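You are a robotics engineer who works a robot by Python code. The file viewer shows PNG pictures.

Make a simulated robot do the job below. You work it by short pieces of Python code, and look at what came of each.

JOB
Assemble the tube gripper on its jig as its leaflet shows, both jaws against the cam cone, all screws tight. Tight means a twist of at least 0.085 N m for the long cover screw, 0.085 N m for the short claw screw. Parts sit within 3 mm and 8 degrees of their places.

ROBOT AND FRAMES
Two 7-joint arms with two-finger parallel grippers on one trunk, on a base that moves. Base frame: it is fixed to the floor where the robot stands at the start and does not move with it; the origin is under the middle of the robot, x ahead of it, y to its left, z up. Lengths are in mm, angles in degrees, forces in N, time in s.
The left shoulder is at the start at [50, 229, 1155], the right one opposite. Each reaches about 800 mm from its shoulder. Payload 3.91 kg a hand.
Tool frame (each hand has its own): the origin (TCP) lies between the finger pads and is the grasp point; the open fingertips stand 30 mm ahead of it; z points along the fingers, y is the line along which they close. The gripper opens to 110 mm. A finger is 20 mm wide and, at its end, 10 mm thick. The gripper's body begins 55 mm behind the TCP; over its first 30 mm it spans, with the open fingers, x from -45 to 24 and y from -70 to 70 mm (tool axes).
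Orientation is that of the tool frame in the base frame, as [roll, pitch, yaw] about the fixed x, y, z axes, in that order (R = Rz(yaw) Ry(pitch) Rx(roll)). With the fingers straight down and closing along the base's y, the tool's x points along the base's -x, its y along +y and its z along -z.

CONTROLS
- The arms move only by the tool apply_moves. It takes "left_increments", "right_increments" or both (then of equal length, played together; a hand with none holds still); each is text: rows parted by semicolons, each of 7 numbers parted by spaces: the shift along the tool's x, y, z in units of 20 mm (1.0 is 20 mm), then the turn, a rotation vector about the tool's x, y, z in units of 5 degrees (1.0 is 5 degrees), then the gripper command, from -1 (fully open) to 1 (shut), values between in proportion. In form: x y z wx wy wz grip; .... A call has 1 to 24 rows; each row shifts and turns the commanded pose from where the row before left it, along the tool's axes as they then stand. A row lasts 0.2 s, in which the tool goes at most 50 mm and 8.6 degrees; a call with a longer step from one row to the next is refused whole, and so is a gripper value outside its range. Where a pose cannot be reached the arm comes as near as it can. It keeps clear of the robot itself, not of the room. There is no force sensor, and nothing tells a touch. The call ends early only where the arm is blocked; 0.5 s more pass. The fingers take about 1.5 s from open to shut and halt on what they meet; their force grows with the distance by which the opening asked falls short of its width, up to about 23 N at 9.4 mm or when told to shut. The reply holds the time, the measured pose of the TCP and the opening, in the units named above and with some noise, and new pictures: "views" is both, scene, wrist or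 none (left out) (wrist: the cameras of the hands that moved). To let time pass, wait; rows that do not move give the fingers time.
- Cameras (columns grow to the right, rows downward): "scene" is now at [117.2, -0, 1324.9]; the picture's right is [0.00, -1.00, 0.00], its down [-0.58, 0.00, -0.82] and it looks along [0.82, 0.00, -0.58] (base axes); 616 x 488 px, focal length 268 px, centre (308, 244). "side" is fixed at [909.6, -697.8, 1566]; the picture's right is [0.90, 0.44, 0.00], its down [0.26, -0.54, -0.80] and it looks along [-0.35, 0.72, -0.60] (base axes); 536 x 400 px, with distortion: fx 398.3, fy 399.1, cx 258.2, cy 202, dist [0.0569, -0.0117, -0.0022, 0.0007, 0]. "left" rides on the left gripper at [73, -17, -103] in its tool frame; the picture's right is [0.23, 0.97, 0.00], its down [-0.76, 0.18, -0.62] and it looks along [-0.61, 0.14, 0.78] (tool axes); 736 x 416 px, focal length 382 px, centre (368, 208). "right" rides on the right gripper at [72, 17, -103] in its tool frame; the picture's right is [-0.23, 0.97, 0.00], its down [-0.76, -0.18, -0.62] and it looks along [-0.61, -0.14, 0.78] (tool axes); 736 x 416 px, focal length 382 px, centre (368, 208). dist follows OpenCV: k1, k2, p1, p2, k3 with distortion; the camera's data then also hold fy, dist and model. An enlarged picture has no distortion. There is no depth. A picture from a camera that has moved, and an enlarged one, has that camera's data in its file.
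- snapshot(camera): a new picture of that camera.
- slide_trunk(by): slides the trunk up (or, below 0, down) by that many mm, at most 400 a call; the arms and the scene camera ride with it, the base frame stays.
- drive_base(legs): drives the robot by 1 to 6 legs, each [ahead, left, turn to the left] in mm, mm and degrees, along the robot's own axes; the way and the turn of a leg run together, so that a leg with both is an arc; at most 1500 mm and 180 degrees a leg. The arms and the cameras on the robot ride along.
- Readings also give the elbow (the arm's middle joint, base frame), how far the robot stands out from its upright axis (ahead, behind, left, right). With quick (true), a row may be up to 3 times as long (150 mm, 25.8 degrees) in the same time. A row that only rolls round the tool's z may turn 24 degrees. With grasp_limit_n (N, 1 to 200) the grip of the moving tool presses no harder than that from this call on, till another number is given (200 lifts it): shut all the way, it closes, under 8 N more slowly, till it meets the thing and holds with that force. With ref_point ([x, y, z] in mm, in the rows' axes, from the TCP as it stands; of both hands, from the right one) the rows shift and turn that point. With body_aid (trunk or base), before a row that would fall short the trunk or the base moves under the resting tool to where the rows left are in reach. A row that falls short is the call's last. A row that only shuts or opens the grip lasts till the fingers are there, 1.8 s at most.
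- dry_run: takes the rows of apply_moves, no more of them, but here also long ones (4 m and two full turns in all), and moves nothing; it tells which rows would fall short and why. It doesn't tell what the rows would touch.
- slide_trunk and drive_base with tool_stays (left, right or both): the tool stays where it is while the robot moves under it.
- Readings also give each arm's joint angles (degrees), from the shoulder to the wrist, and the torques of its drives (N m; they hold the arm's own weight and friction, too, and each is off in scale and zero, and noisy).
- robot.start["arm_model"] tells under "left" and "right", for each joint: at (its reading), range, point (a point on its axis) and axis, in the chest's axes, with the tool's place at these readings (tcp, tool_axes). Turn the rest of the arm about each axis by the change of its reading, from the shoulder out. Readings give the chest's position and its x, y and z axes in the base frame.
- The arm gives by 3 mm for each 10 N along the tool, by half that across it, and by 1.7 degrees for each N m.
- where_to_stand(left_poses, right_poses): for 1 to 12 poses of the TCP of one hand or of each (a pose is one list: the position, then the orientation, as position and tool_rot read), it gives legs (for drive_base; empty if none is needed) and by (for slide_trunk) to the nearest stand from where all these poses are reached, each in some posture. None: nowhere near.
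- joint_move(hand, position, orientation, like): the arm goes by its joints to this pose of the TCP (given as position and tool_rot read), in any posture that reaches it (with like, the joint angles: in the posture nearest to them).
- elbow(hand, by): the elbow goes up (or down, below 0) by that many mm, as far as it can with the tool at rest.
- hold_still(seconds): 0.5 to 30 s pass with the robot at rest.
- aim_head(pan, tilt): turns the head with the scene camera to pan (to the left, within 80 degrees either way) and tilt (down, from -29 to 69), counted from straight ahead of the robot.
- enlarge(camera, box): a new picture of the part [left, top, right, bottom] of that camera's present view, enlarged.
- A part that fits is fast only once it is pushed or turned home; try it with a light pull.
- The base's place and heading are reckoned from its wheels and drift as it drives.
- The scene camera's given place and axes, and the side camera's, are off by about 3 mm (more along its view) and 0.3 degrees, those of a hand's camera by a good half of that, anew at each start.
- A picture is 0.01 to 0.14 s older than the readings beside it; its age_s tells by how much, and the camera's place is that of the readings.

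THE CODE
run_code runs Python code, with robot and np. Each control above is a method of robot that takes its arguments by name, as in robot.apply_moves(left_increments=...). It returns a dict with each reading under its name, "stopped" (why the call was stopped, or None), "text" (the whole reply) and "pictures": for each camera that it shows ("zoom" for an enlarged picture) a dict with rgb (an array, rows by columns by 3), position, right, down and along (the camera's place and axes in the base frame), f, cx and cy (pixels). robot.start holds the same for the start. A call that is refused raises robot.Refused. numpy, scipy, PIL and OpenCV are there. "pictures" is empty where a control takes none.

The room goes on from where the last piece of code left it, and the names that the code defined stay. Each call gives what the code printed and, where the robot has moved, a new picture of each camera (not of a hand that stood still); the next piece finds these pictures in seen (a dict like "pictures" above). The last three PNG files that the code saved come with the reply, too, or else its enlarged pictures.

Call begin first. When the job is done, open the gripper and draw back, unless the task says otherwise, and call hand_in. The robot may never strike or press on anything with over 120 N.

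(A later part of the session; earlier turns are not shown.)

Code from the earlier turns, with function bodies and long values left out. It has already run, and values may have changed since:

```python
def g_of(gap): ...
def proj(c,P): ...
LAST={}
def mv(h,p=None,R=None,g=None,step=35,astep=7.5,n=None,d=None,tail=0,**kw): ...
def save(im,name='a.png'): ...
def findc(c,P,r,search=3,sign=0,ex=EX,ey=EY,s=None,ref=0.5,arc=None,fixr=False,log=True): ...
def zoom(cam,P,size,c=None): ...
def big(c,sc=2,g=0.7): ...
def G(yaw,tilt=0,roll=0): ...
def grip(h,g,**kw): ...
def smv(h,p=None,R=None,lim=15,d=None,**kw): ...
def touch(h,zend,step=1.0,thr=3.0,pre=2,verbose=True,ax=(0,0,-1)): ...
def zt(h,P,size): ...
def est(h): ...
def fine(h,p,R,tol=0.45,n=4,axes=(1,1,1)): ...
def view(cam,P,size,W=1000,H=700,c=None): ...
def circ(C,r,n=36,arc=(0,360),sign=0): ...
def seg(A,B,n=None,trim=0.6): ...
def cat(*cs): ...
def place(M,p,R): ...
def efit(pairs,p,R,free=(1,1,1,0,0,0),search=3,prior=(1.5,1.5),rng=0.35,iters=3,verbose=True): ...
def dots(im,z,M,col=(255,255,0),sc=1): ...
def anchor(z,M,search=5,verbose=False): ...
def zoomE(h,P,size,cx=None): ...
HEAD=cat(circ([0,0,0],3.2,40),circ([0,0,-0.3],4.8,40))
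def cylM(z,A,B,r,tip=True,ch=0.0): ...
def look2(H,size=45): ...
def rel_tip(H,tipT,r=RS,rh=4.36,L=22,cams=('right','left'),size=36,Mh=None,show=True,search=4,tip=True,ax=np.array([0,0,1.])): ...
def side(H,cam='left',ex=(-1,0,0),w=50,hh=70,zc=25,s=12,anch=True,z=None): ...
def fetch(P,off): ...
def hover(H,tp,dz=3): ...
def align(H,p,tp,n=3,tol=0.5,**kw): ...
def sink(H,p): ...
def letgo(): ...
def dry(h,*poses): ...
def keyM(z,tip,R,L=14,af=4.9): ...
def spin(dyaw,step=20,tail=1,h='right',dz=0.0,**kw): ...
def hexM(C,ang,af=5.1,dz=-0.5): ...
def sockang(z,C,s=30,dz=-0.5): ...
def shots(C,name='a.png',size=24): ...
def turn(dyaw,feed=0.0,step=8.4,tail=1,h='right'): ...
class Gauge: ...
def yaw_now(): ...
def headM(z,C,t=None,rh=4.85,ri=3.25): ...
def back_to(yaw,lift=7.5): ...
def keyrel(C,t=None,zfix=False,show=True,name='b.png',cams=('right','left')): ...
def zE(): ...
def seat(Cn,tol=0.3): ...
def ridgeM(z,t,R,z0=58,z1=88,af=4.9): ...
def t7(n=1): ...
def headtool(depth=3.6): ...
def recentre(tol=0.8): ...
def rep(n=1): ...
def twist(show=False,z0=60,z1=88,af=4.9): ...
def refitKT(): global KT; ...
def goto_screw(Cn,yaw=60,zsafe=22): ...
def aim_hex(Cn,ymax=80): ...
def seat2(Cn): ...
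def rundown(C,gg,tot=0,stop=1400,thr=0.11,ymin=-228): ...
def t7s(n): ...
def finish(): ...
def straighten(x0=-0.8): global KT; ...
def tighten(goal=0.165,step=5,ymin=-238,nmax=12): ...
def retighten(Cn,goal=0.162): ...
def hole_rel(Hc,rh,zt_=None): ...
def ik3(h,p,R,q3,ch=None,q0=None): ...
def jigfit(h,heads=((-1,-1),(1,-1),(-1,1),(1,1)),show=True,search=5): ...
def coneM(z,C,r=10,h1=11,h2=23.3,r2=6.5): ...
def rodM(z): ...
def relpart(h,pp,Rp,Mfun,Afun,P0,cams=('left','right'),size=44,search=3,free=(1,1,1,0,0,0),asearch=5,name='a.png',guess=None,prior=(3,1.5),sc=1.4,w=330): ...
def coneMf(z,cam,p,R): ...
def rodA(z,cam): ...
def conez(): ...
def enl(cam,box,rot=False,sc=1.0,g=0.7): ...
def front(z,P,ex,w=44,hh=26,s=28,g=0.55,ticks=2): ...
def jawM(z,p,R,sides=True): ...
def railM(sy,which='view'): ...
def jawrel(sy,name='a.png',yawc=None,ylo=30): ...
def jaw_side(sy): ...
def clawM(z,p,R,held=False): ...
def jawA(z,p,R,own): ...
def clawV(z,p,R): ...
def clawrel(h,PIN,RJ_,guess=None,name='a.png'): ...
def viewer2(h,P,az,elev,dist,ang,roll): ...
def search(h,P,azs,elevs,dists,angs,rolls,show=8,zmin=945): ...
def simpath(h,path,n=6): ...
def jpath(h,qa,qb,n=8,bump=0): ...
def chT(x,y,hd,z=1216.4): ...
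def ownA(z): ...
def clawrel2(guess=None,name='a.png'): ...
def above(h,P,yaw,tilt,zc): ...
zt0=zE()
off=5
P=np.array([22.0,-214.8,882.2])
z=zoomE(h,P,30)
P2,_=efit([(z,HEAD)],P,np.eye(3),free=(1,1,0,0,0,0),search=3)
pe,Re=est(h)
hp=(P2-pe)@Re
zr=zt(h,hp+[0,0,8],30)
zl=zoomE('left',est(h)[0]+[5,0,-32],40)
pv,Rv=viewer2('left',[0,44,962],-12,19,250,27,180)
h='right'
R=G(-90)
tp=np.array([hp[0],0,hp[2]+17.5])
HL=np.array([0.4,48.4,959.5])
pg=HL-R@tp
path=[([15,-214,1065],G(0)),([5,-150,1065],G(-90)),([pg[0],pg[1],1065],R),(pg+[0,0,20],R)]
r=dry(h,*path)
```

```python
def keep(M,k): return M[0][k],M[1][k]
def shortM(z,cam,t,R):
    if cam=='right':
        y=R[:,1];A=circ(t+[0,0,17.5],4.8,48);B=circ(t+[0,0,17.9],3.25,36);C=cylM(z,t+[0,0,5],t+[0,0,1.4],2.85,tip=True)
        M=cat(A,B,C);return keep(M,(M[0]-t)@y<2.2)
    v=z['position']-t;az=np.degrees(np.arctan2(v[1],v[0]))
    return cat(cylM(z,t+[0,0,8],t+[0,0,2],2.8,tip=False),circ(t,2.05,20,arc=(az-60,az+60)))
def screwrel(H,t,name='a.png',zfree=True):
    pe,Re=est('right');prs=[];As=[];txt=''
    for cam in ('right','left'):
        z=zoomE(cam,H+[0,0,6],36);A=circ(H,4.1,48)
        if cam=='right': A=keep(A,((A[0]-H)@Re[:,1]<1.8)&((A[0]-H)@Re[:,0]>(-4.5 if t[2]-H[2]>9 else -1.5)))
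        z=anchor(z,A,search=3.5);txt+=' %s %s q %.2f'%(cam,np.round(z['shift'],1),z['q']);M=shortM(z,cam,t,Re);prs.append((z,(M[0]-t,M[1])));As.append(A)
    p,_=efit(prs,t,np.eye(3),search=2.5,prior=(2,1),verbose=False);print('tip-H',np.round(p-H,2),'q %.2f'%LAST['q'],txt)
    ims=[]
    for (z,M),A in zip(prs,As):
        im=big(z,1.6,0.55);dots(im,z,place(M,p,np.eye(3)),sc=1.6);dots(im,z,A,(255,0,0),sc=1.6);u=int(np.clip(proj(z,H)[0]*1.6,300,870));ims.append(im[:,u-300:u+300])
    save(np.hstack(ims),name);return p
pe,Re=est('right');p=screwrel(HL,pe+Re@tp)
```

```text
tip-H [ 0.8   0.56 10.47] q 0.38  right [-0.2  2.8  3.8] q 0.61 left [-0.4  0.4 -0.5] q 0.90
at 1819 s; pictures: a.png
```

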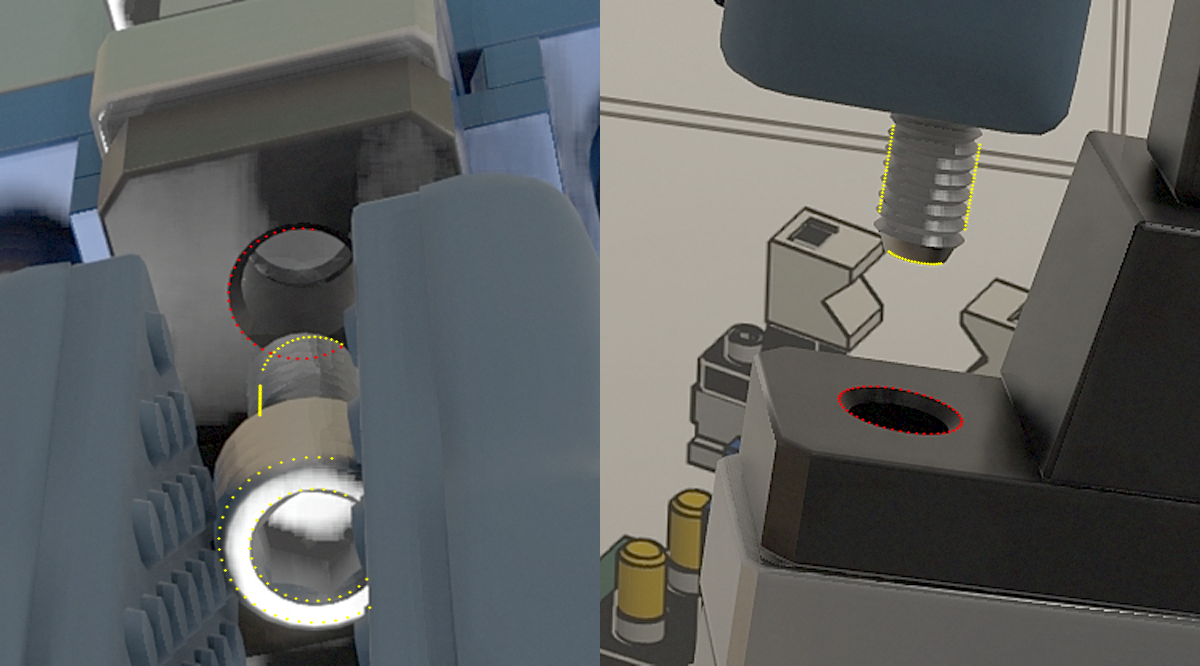

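```python
h='right'
e=np.array([-0.55,-0.5,-8.0]);mv(h,d=e,step=4,tail=1);p=screwrel(HL,p+e)
e=(HL-p)*[1,1,0]
if np.linalg.norm(e)>0.7:
    mv(h,d=e*0.8,tail=1);p=screwrel(HL,p+e*0.8)
z0=zE();h0=p[2]-HL[2]
hit=touch(h,h0+11,step=1.0,thr=3.2);print('tip below claw top',-(h0+zE()-z0))
save(np.vstack([big(zoomE(c,HL+[0,0,6],44),1.4,0.55) for c in ('right','left')]),'b.png')
```

```text
tip-H [0.13 0.15 2.63] q 0.41  right [ 0.2  1.6 -0.5] q 0.78 left [-0.8  0.5 -0.4] q 0.85
touch True cmd [ -0.09  52.58 993.76] fk [  1.49  53.38 993.4 ] F [ 0.5  0.2 -0.4 -1.1  0.1  0.1  0.1  0.2 -1.   0.9 -2.1  2.6  5.4]
tip below claw top 8.86670301754475
at 1826 s; pictures: scene, right, side, a.png, b.png
```

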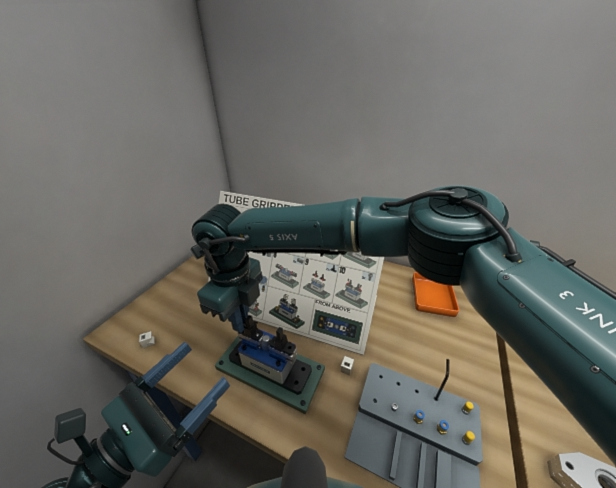

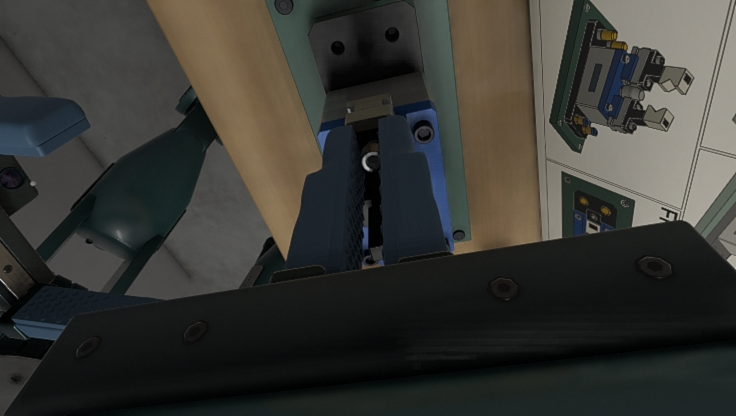

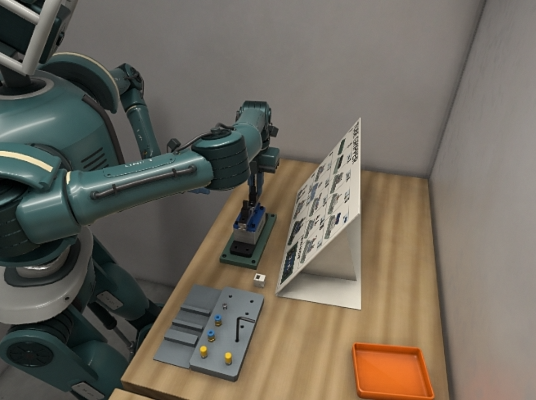

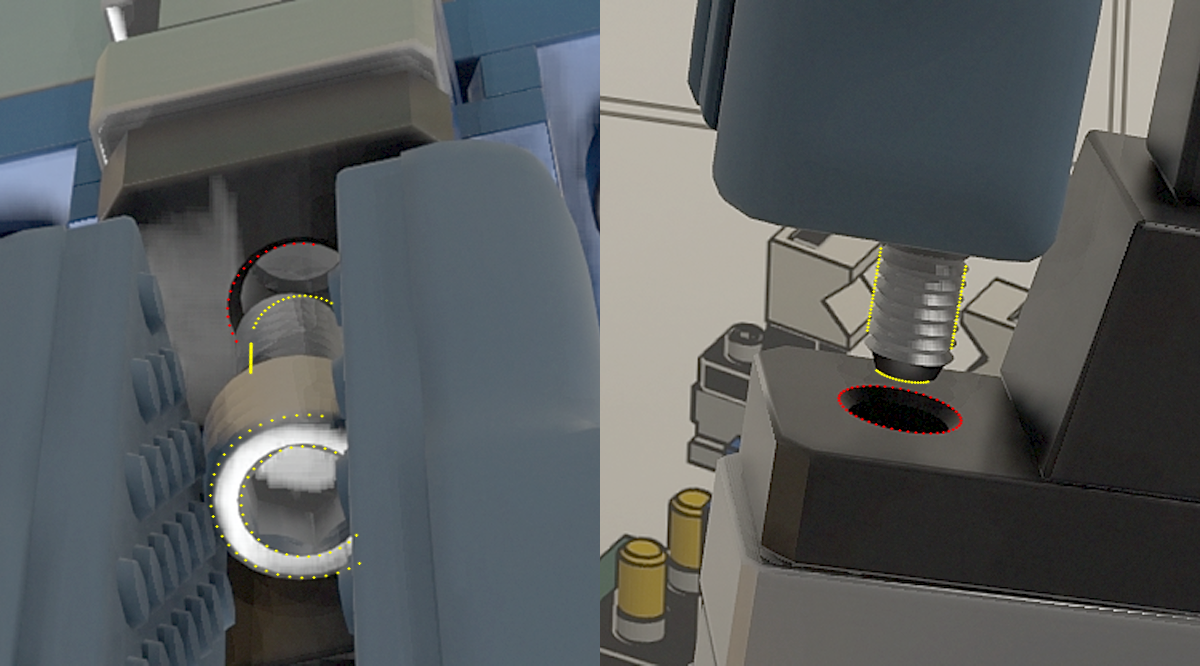

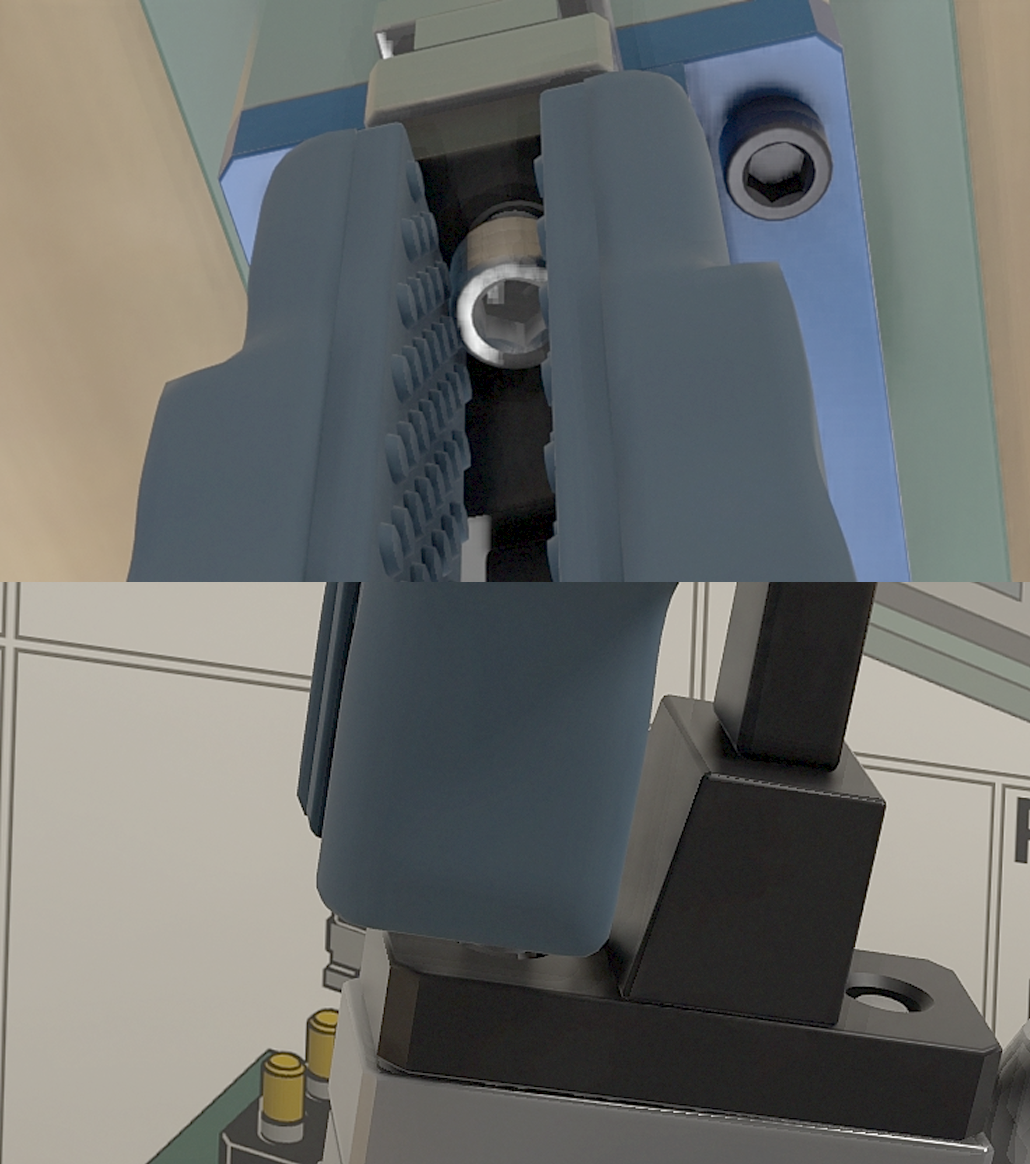

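```python
h='right'
mv(h,d=[0,0,1.2]);grip(h,g_of(24));mv(h,d=[0,2,20],step=8);smv(h,d=[0,0,50],step=20)
a=big(view('left',[0,44,964],40,1000,600),1,0.55)
smv(h,[5,-150,1065],G(-90),step=30)
P=np.array([22.3,-248.7,882.2]);R=G(0);off=5
smv(h,[P[0]-off,P[1],1040],R,step=30)
smv(h,[P[0]-off,P[1],940],R,step=25)
pg=P-R@[-off,0,0]+[0,0,30-6.3]
mv(h,d=[0,0,pg[2]+9-940],step=10,tail=1);fine(h,pg+[0,0,9],R,tol=0.7,n=2)
z=zoomE(h,P,30);P2,_=efit([(z,HEAD)],P,np.eye(3),free=(1,1,0,0,0,0),search=3)
im=big(z,1.36,0.6);dots(im,z,place(HEAD,P2,np.eye(3)),sc=1.36)
save(np.vstack([a,im[:,:1000]]))
```

```text
gap 23.5 
right p [   2.2    54.42 1064.9 ] err [ 2.29 -0.15 -0.06] rerr [ 0.12  0.14 -0.3 ] gap 23.5 j [101 -10 -98  65 -76  85   9] elb [  28. -246. 1272.] t 1829.6 
right p [   5.72 -149.12 1062.4 ] err [ 0.72  0.88 -2.6 ] rerr [ 0.    0.2  -0.15] gap 23.5 j [ 106   27 -100  115  -78   81   21] elb [  93. -435. 1294.] t 1831.5 
right p [  18.09 -248.01 1039.  ] err [ 0.79  0.69 -1.  ] rerr [ 0.2  -0.1   0.15] gap 23.5 j [ 101   47 -100  130  -86   84  -74] elb [  85. -541. 1262.] t 1834.2 
right p [  15.07 -246.54  938.  ] err [-2.23  2.16 -2.  ] rerr [-0.    0.2   0.05] gap 23.5 j [  90   45 -110  127 -102   75  -71] elb [  93. -523. 1211.] t 1835.5 
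fine right err [-0.41  0.13  0.26] [-0.04  0.11 -0.12]
efit [  21.63 -248.54  882.2 ] [0. 0. 0.] q 0.79
at 1837 s; pictures: scene, right, side, a.png
```

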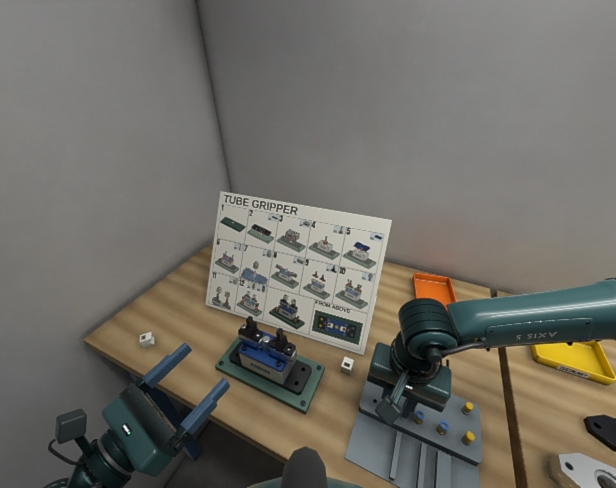

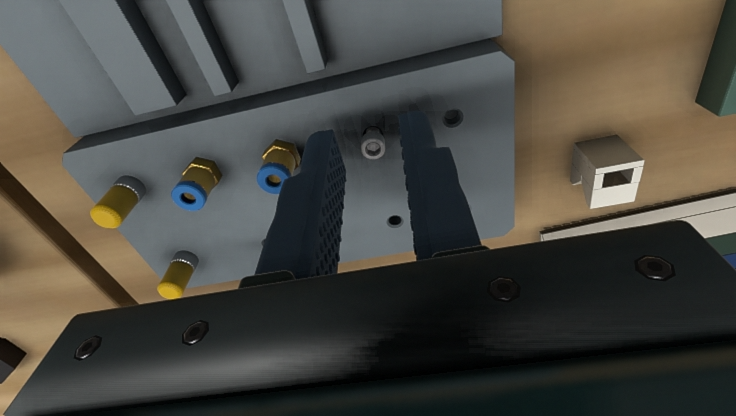

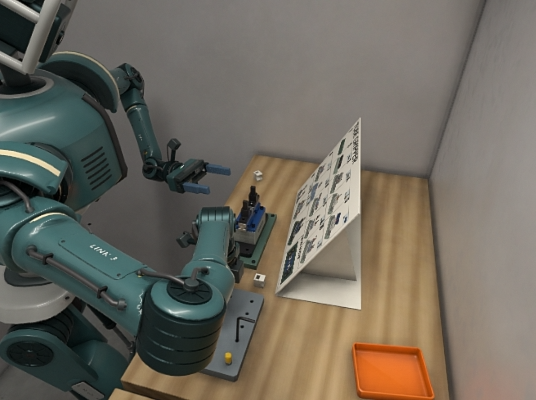

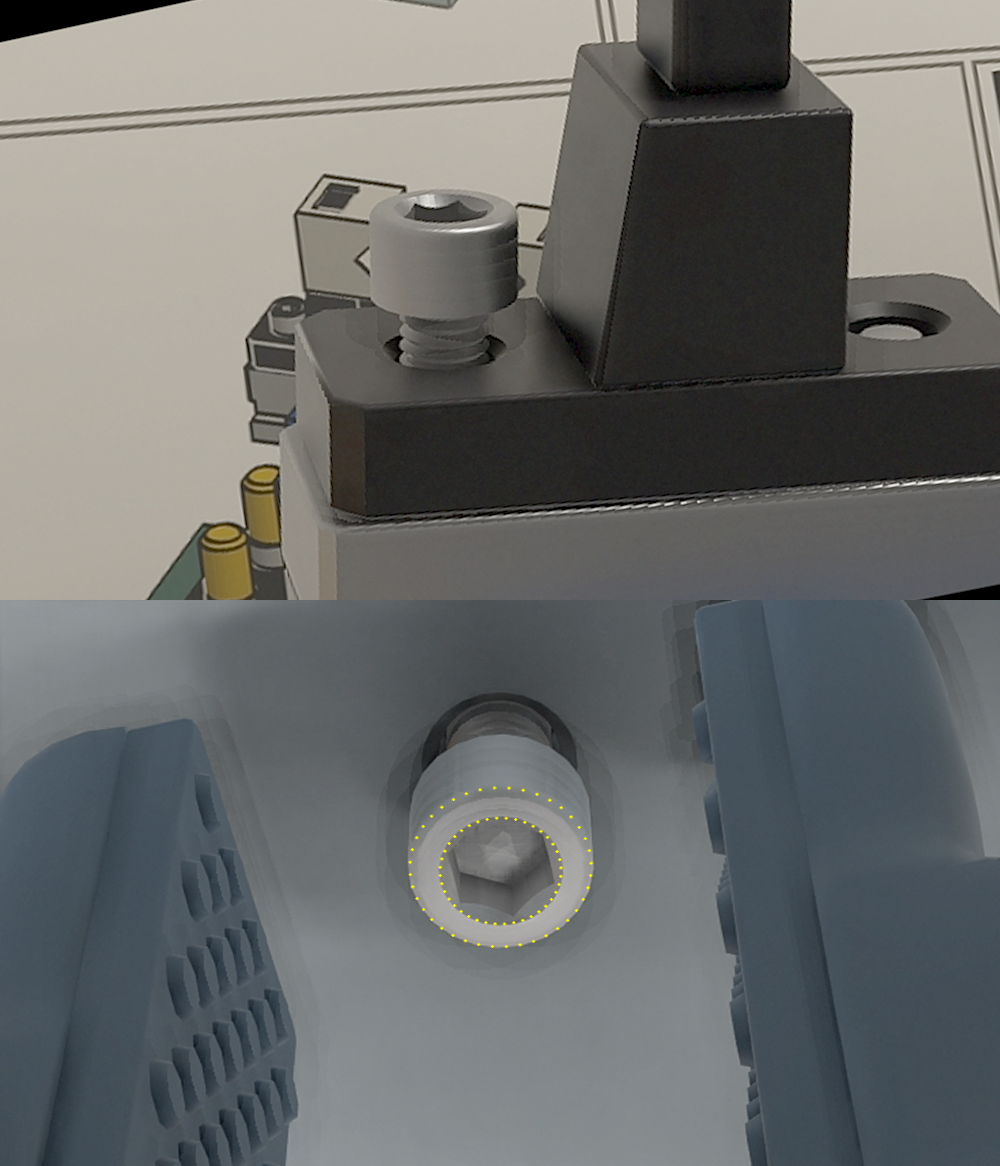

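```python
h='right';R=G(0)
pg=P2-R@[-off,0,0]+[0,0,30-6.3]
mv(h,d=pg-est(h)[0],step=4,tail=1);print('at',est(h)[0]-pg)
grip(h,1);pe,Re=est(h);hp=(P2-pe)@Re;print(hp)
mv(h,d=[0,0,12],step=4);smv(h,[15,-240,1060],step=20)
pv,Rv=viewer2('left',[0,-46,962],-8,19,255,27,180)
simpath('left',[(pv,Rv)]);smv('left',pv,Rv,step=20)
R=G(90);tp=np.array([hp[0],0,hp[2]+17.8]);HR=np.array([-0.3,-50.8,959.5])
pg=HR-R@tp
path=[([5,-150,1065],R),([pg[0],pg[1],1065],R),(pg+[0,0,-8],R)]
simpath(h,path);r=dry(h,*path)
```

```text
at [ 1.34 -0.91  0.46]
gap 8.6 
[-3.67  0.96 24.13]
right p [  15.84 -238.16 1059.5 ] err [ 0.84  1.84 -0.5 ] rerr [ 0.17  0.34 -0.11] gap 8.6 j [102  46 -98 128 -82  86 -73] elb [  87. -534. 1269.] t 1842.4 
[-129.  -45.  987.] [  27.   58. -101.  134.  -90.  -62.  -68.] 0.0 {'leaf': (221, 'fing'), 'wallL': (118, 'upper'), 'wallB': (550, 'fing'), 'other': (169, 'fing/fing')} 914 elb [-438.  237. 1059.]
left p [-131.16  -46.26  986.8 ] err [-1.74 -1.18 -0.61] rerr [-0.03 -0.1  -0.35] gap 89.5 j [  28   58 -102  135  -90  -62  -68] elb [-435.  238. 1058.] t 1843.9 
[   5 -150 1065] [ 100.   28.  -94.  115.  -81.   87. -158.] 0.0 {'leaf': (164, 'fing'), 'wallL': (541, 'wrist'), 'wallB': (313, 'upper'), 'other': (111, 'fing/fing')} 1028 elb [  99. -435. 1266.]
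[  -0.  -54. 1065.] [  99.   10.  -93.   96.  -81.   87. -160.] 0.0 {'leaf': (164, 'fing'), 'wallL': (445, 'wrist'), 'wallB': (314, 'upper'), 'other': (97, 'fing/fing')} 1032 elb [  84. -343. 1265.]
[ -0. -54. 993.] [  93.   10.  -99.   96.  -88.   81. -159.] 0.0 {'leaf': (129, 'fing'), 'wallL': (445, 'wrist'), 'wallB': (326, 'upper'), 'other': (75, 'body/fing')} 960 elb [  86. -339. 1229.]
every row is in reach
at 1844 s; pictures: scene, right, left, side
```

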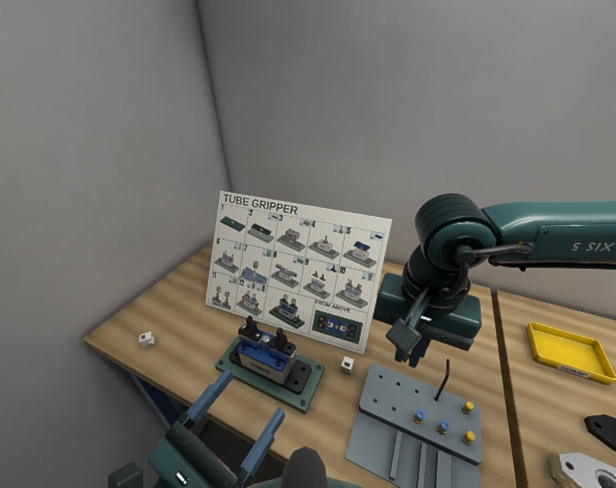

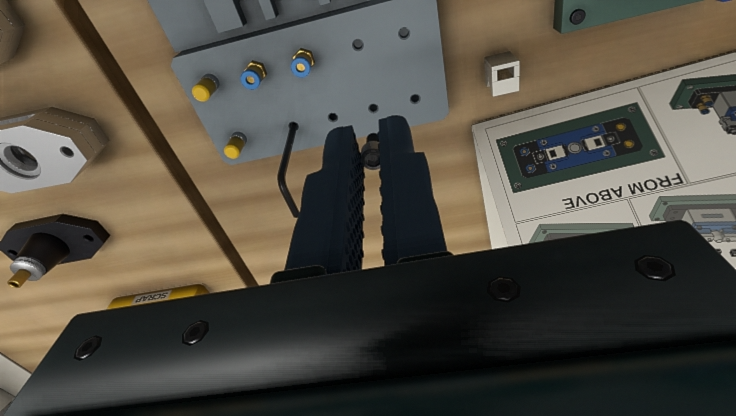

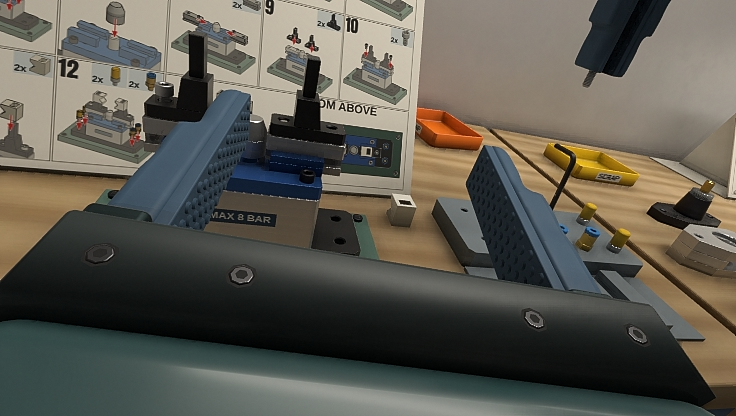

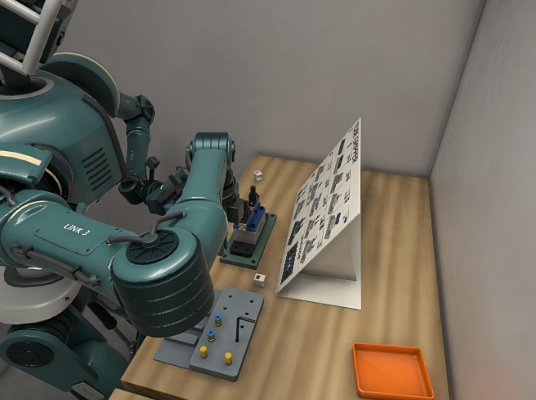

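```python
h='right'
zr=zt(h,[-5,0,24],30);Mh=(HEAD[0]*[1,1,-1],HEAD[1]*[1,1,-1]);Mh=keep(Mh,Mh[0][:,1]<2.2)
hp,_=efit([(zr,Mh)],[-4.5,0,24],np.eye(3),free=(1,1,0,0,0,0),search=2)
R=G(90);tp=np.array([hp[0],0,24+17.8]);pg=HR-R@tp
for p,R_ in [([5,-150,1065],R),([pg[0],pg[1]-1,1065],R)]: smv(h,p,R_,step=25)
fine(h,[pg[0],pg[1]-1,1055],R,tol=0.8,n=1)
mv(h,d=[0,0,pg[2]+11-1055],step=10,tail=1)
pe,Re=est('right');p=screwrel(HR,pe+Re@tp)
```

```text
efit [-4.43  0.2  24.  ] [0. 0. 0.] q 0.48
right p [   4.8  -147.87 1063.2 ] err [-0.2   2.13 -1.8 ] rerr [-0.    0.    0.05] gap 8.6 j [ 100   28  -93  115  -81   88 -158] elb [ 102. -436. 1264.] t 1846.8 
right p [   0.21  -55.02 1062.4 ] err [ 0.51  1.2  -2.6 ] rerr [-0.    0.    0.05] gap 8.6 j [  98   11  -93   96  -82   88 -160] elb [  85. -344. 1258.] t 1848.0 
fine right err [ 1.28 -1.32  1.35] [0.08 0.   0.04]
tip-H [ 1.33 -1.17 11.05] q 0.52  right [-0.3 -0.8 -0.4] q 0.35 left [-0.8  0.8  0.1] q 0.96
at 1850 s; pictures: scene, right, side, a.png
```

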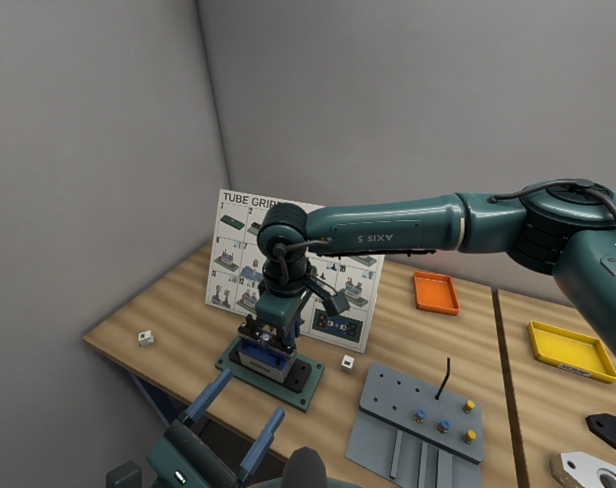

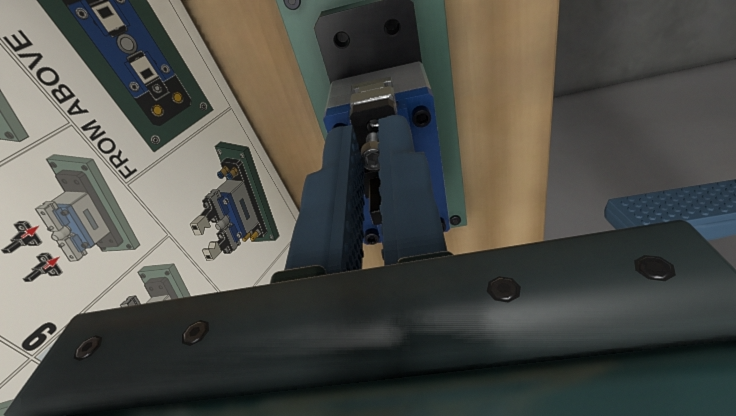

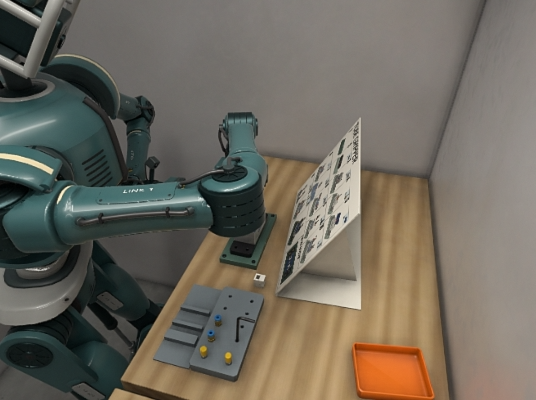

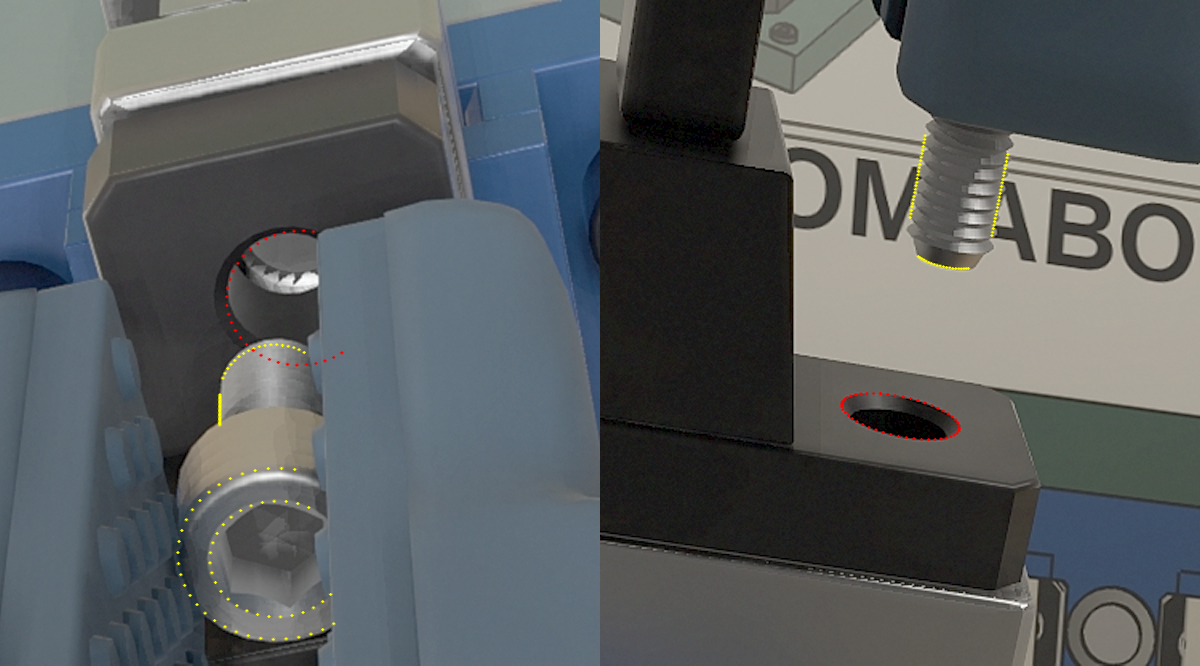

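```python
h='right'
e=np.array([-0.8,1.0,-8.3]);mv(h,d=e,step=4,tail=1);p=screwrel(HR,p+e)
```

```text
tip-H [ 1.02 -0.77 -0.39] q 0.42  right [-0.4 -3.4 -0.6] q 0.72 left [-0.5  0.7  0. ] q 0.90
at 1851 s; pictures: scene, right, side, a.png
```

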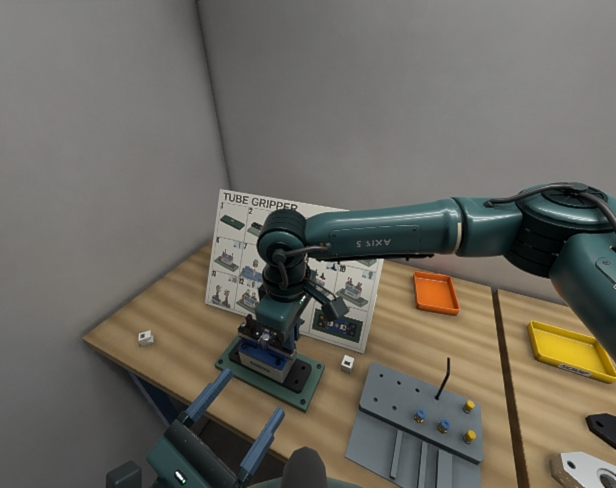

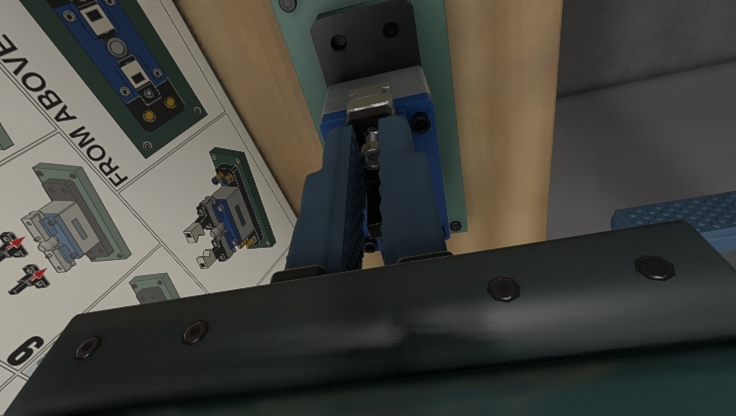

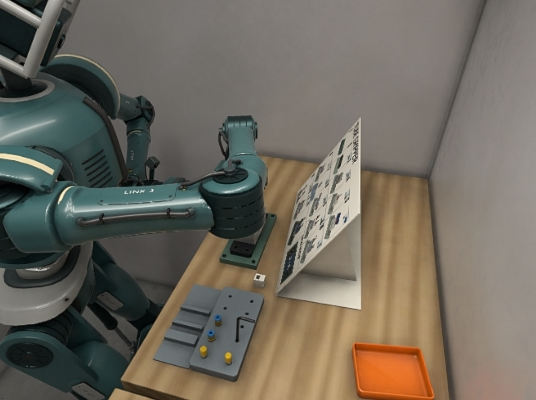

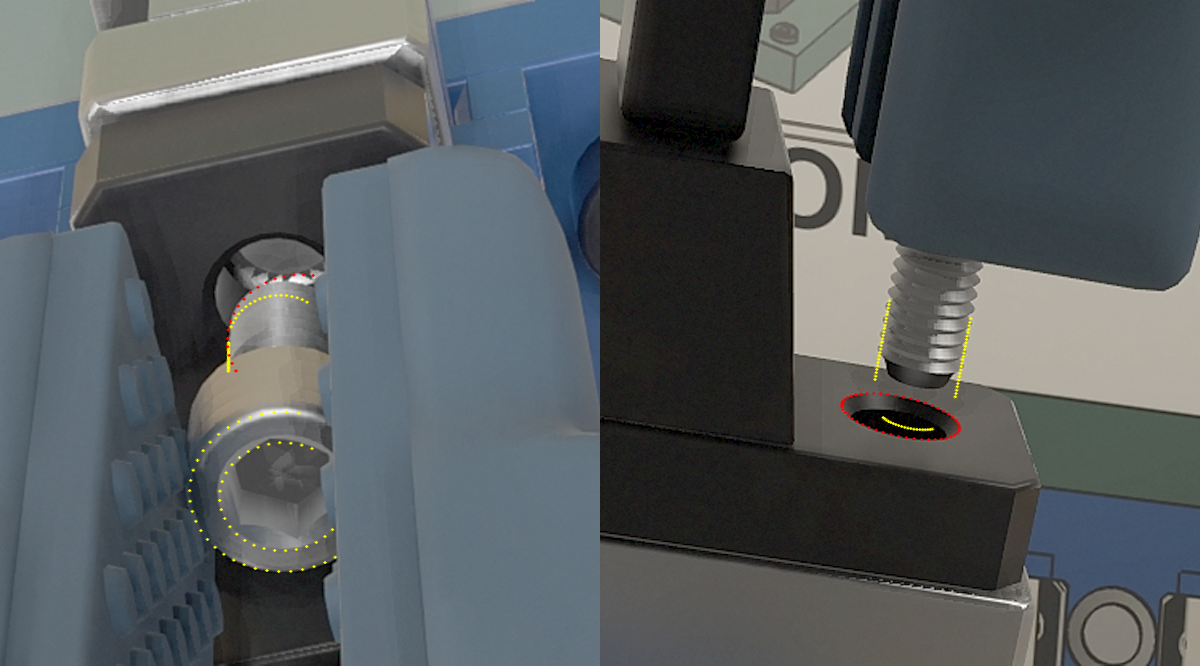

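```python
h='right'
mv(h,d=[0.1,0.7,0],tail=1)
z0=zE();h0=2.6
hit=touch(h,h0+11,step=1.0,thr=3.2);print('tip below claw top',-(h0+zE()-z0))
save(np.vstack([big(zoomE(c,HR+[0,0,6],44),1.4,0.55) for c in ('right','left')]),'b.png')
```

```text
touch True cmd [ -1.07 -55.64 993.57] fk [  0.42 -55.38 993.98] F [-0.7  0.3 -0.1 -0.2 -0.3 -0.2 -0.1 -0.2 -0.9  0.5 -1.1 -1.1  1.2  7.4]
tip below claw top 9.03873661143109
at 1858 s; pictures: scene, right, side, b.png
```

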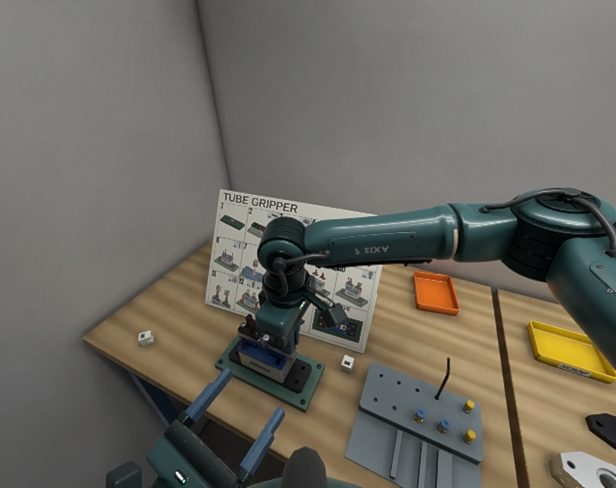

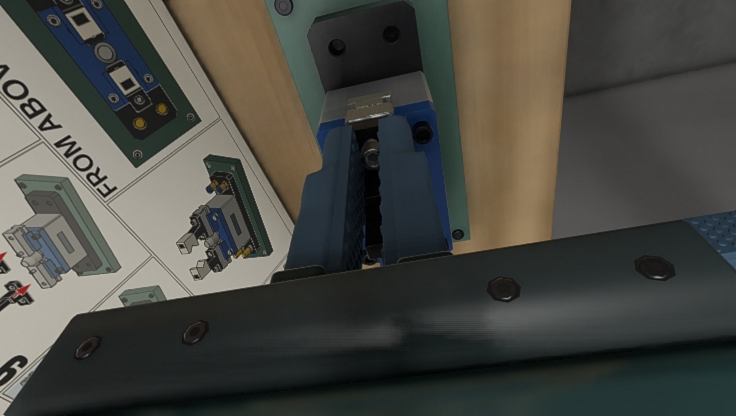

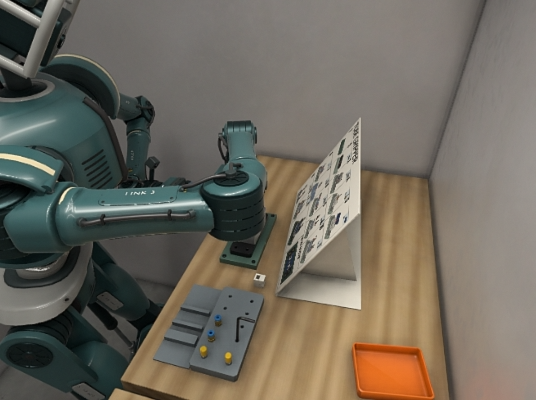

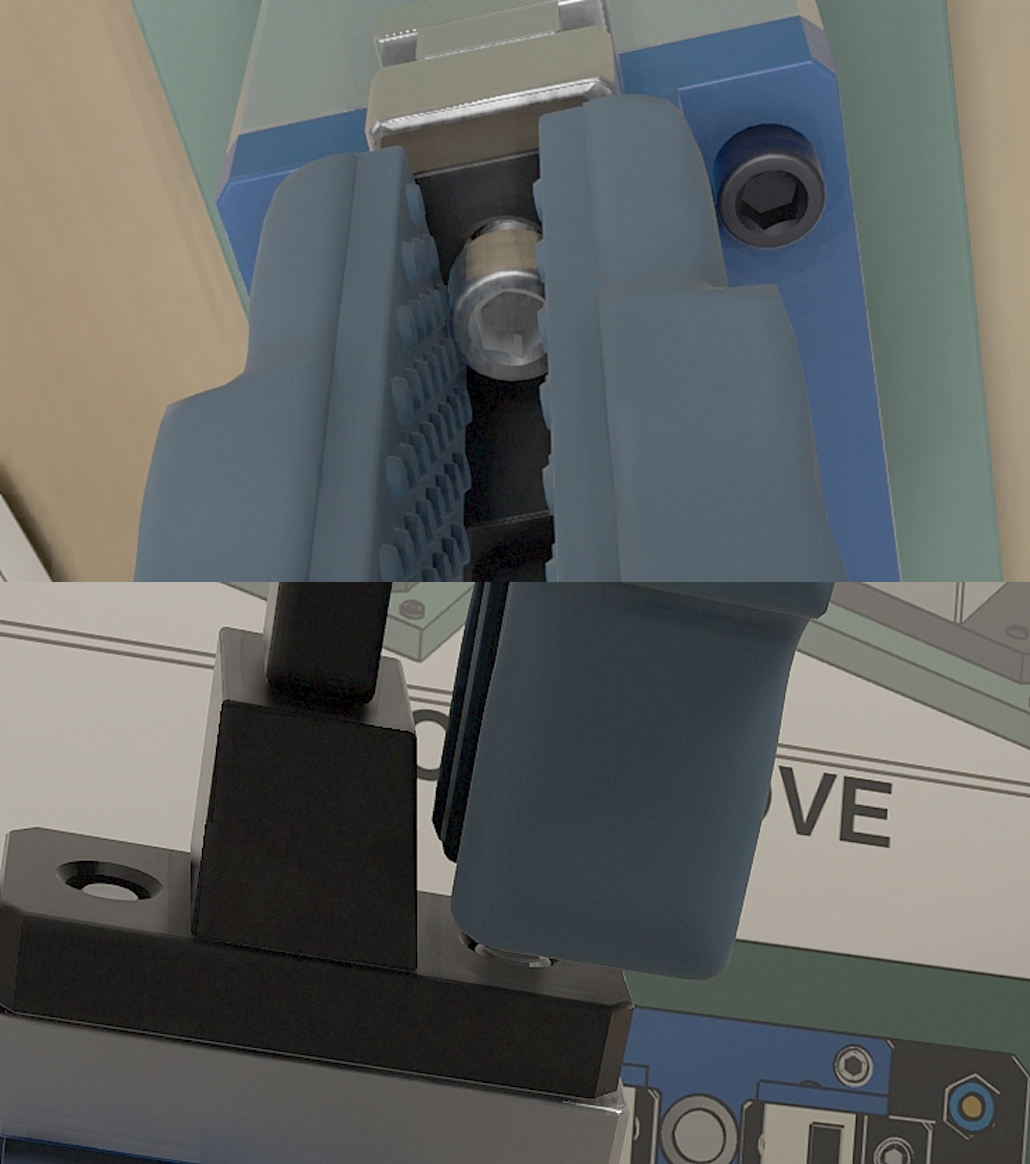

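```python
h='right'
mv(h,d=[0,0,1.4]);grip(h,g_of(24));mv(h,d=[0,-2,20],step=8);smv(h,d=[0,0,50],step=20)
a=big(view('left',[0,-46,964],40,1000,600),1,0.55);save(a)
smv(h,[5,-150,1065],G(90),step=30)
smv(h,[60,-300,1050],G(0),step=30)
smv(h,[72,-316,1000],G(0,-3),step=20)
import inspect
```

```text
gap 24.4 
right p [  -1.08  -57.56 1064.  ] err [-0.01  0.09 -0.97] rerr [ 0.1  -0.   -0.05] gap 24.4 j [  99   11  -93   97  -81   88 -160] elb [  85. -345. 1262.] t 1861.3 
right p [   4.32 -149.01 1063.  ] err [-0.68  0.99 -2.  ] rerr [ 0.1  -0.   -0.05] gap 24.4 j [ 100   28  -93  115  -82   88 -158] elb [ 101. -431. 1264.] t 1862.7 
right p [  60.08 -298.4  1049.6 ] err [ 0.08  1.6  -0.4 ] rerr [ 0.2  -0.1   0.05] gap 24.4 j [103  60 -99 128 -84  87 -87] elb [  57. -600. 1250.] t 1865.7 
right p [  72.01 -315.08  998.1 ] err [ 0.01  0.92 -1.9 ] rerr [-0.1  -0.1   0.15] gap 24.4 j [  96   62 -102  125  -89   83  -93] elb [  48. -611. 1228.] t 1866.9 
at 1867 s; pictures: scene, right, side, a.png
```

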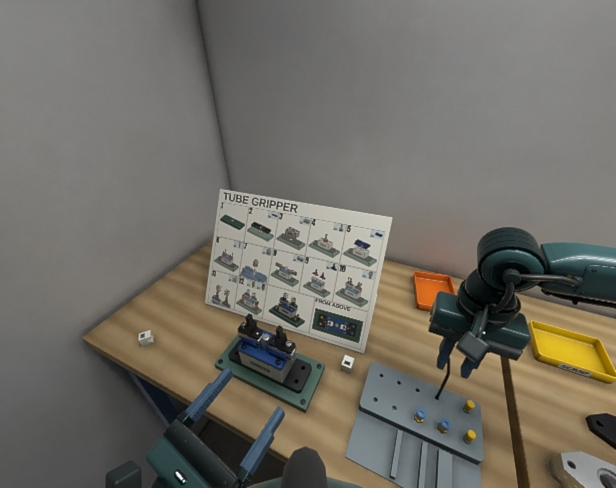

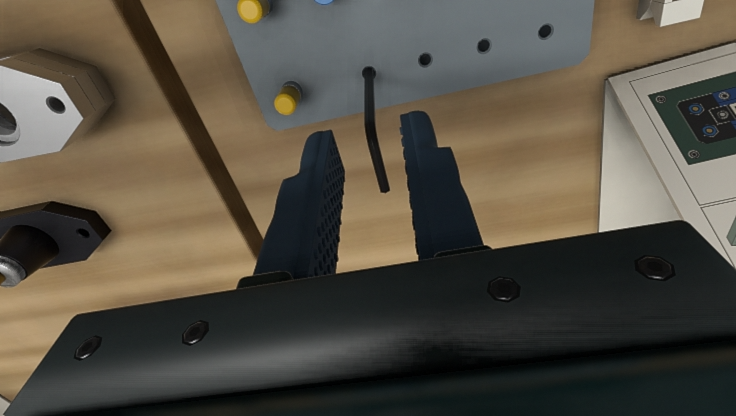

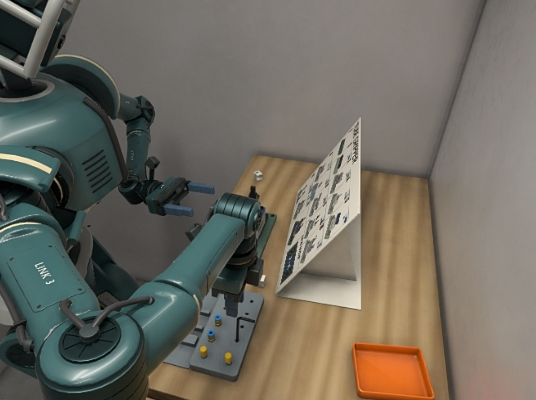

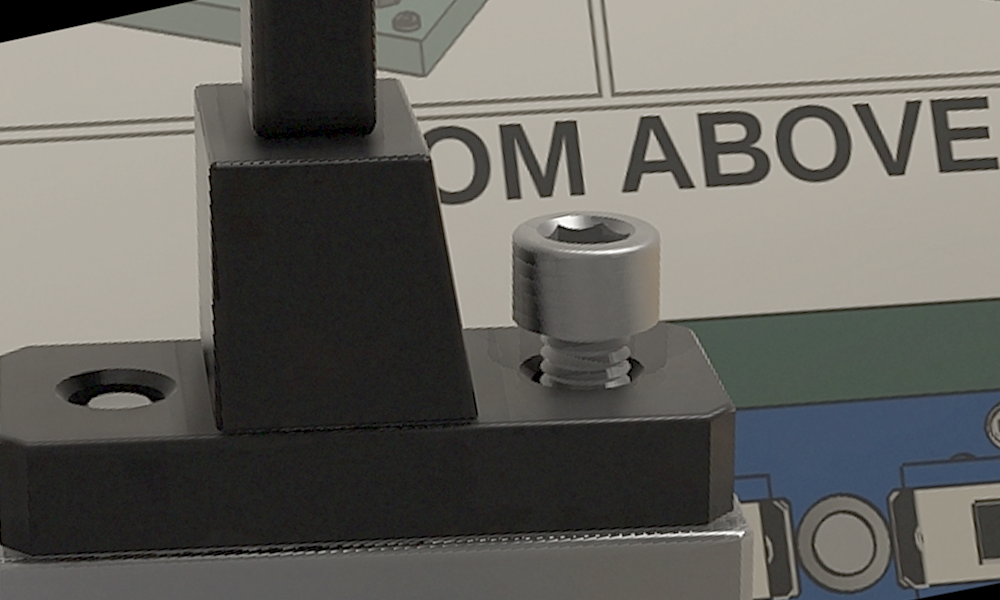

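```python
h='right'
HKn=np.array([70.5,-316.5,870.4])
zr=zoomE(h,HKn,30);Hc,r_,q_=findc(zr,HKn,4.3,search=3,sign=-1,arc=(60,300));print(Hc,r_,q_)
zr=zoomE(h,Hc+[5,0,45],80);zl=zoomE('left',Hc+[8,0,40],100);zs=zoom('side',Hc+[8,0,40],100)
ims=[]
for z,ex in ((zl,[1,0,0]),(zs,[1,0,0]),(zr,[0,-1,0])):
    ims.append(front(z,Hc+[0 if ex[0]==0 else 14,0,40],ex,w=60,hh=96,s=9,g=0.7,ticks=4))
save(np.hstack(ims))
```

```text
[  72.58 -316.69  870.4 ] 4.356307287048312 0.7777777777777778
at 1867 s; pictures: a.png
```

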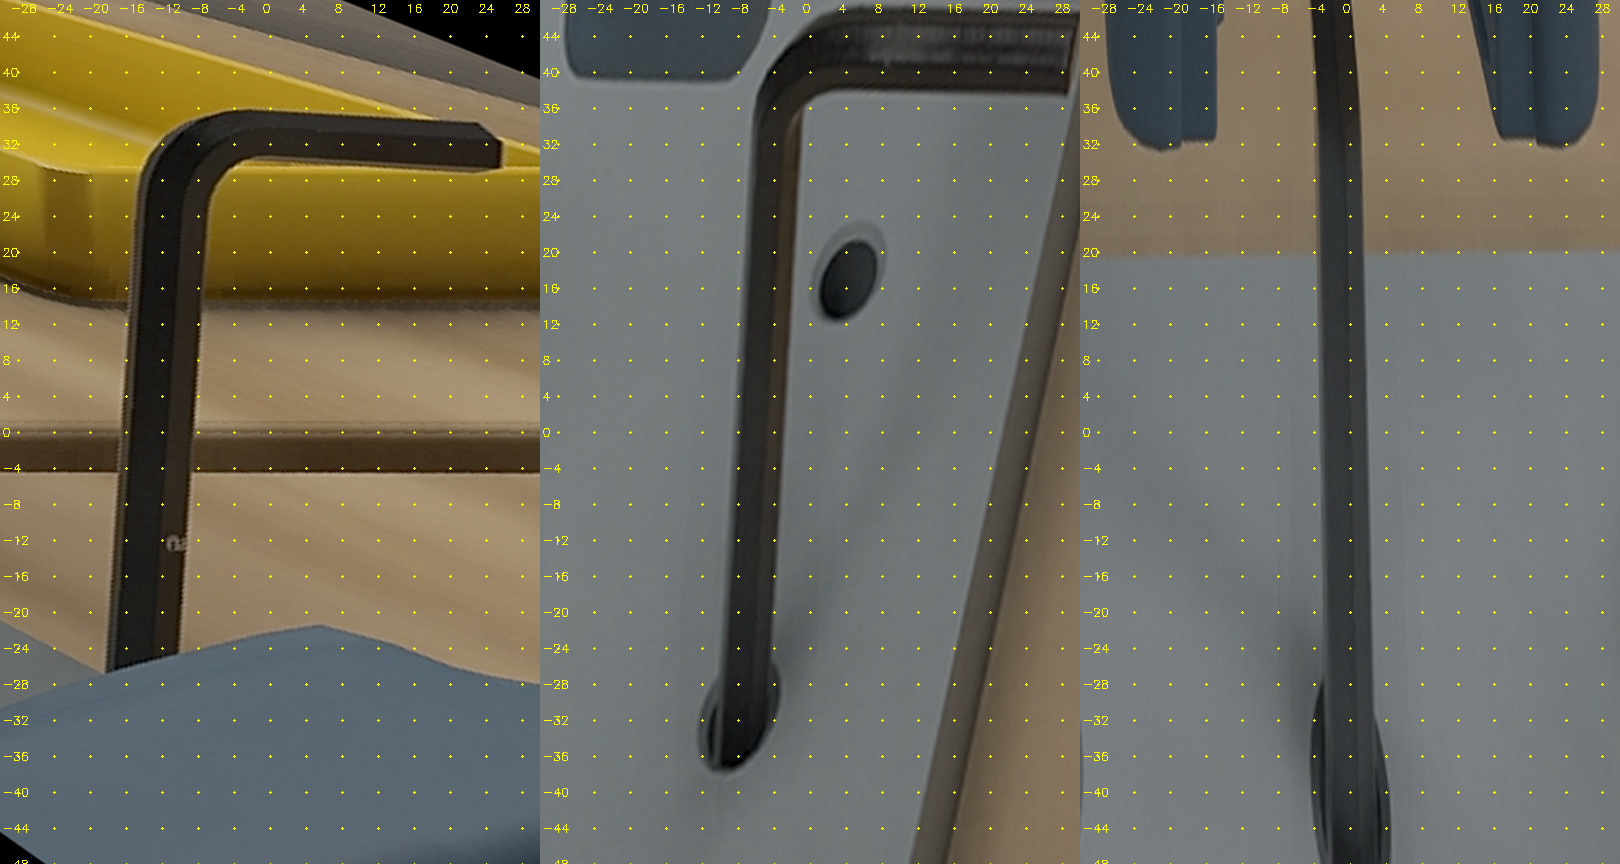

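```python
h='right';R=G(0,-3.2)
KTIP=np.array([72.0,-316.7,850.3]);KT=np.array([-0.3,0.0,95.6]);pg=KTIP-R@KT;print(pg)
smv(h,pg-R[:,2]*40,R,step=10);fine(h,pg-R[:,2]*36,R,tol=0.6,n=2)
mv(h,d=R[:,2]*30,step=10,tail=1)
e=pg-est(h)[0];mv(h,d=e,step=4,tail=1);print(est(h)[0]-pg)
zr=zt(h,[0,0,50],70)
im=big(zr,1.5,0.6)
for x in (-0.3,):
    dots(im,zr,cat(seg([x,2.45,20],[x,2.45,75]),seg([x,-2.45,20],[x,-2.45,75]),circ([x+0.5,0,75.5],4.3,30)),sc=1.5)
zl=zoomE('left',pg+[0,0,-25],70);b=front(zl,pg+[0,0,-25],[1,0,0],w=60,hh=69.4,s=9,g=0.7,ticks=4)
save(np.hstack([im[:624],b[:624]]))
```

```text
[  77.04 -316.7   945.77]
right p [  79.26 -315.98  985.5 ] err [-0.01  0.72 -0.21] rerr [-0.1   0.1   0.05] gap 24.4 j [  96   62 -104  123  -90   81  -94] elb [  51. -609. 1225.] t 1867.9 
fine right err [-0.38  0.38 -0.29] [ 0.03 -0.32  0.07]
[ 0.03 -0.23 -0.12]
at 1871 s; pictures: scene, right, side, a.png
```

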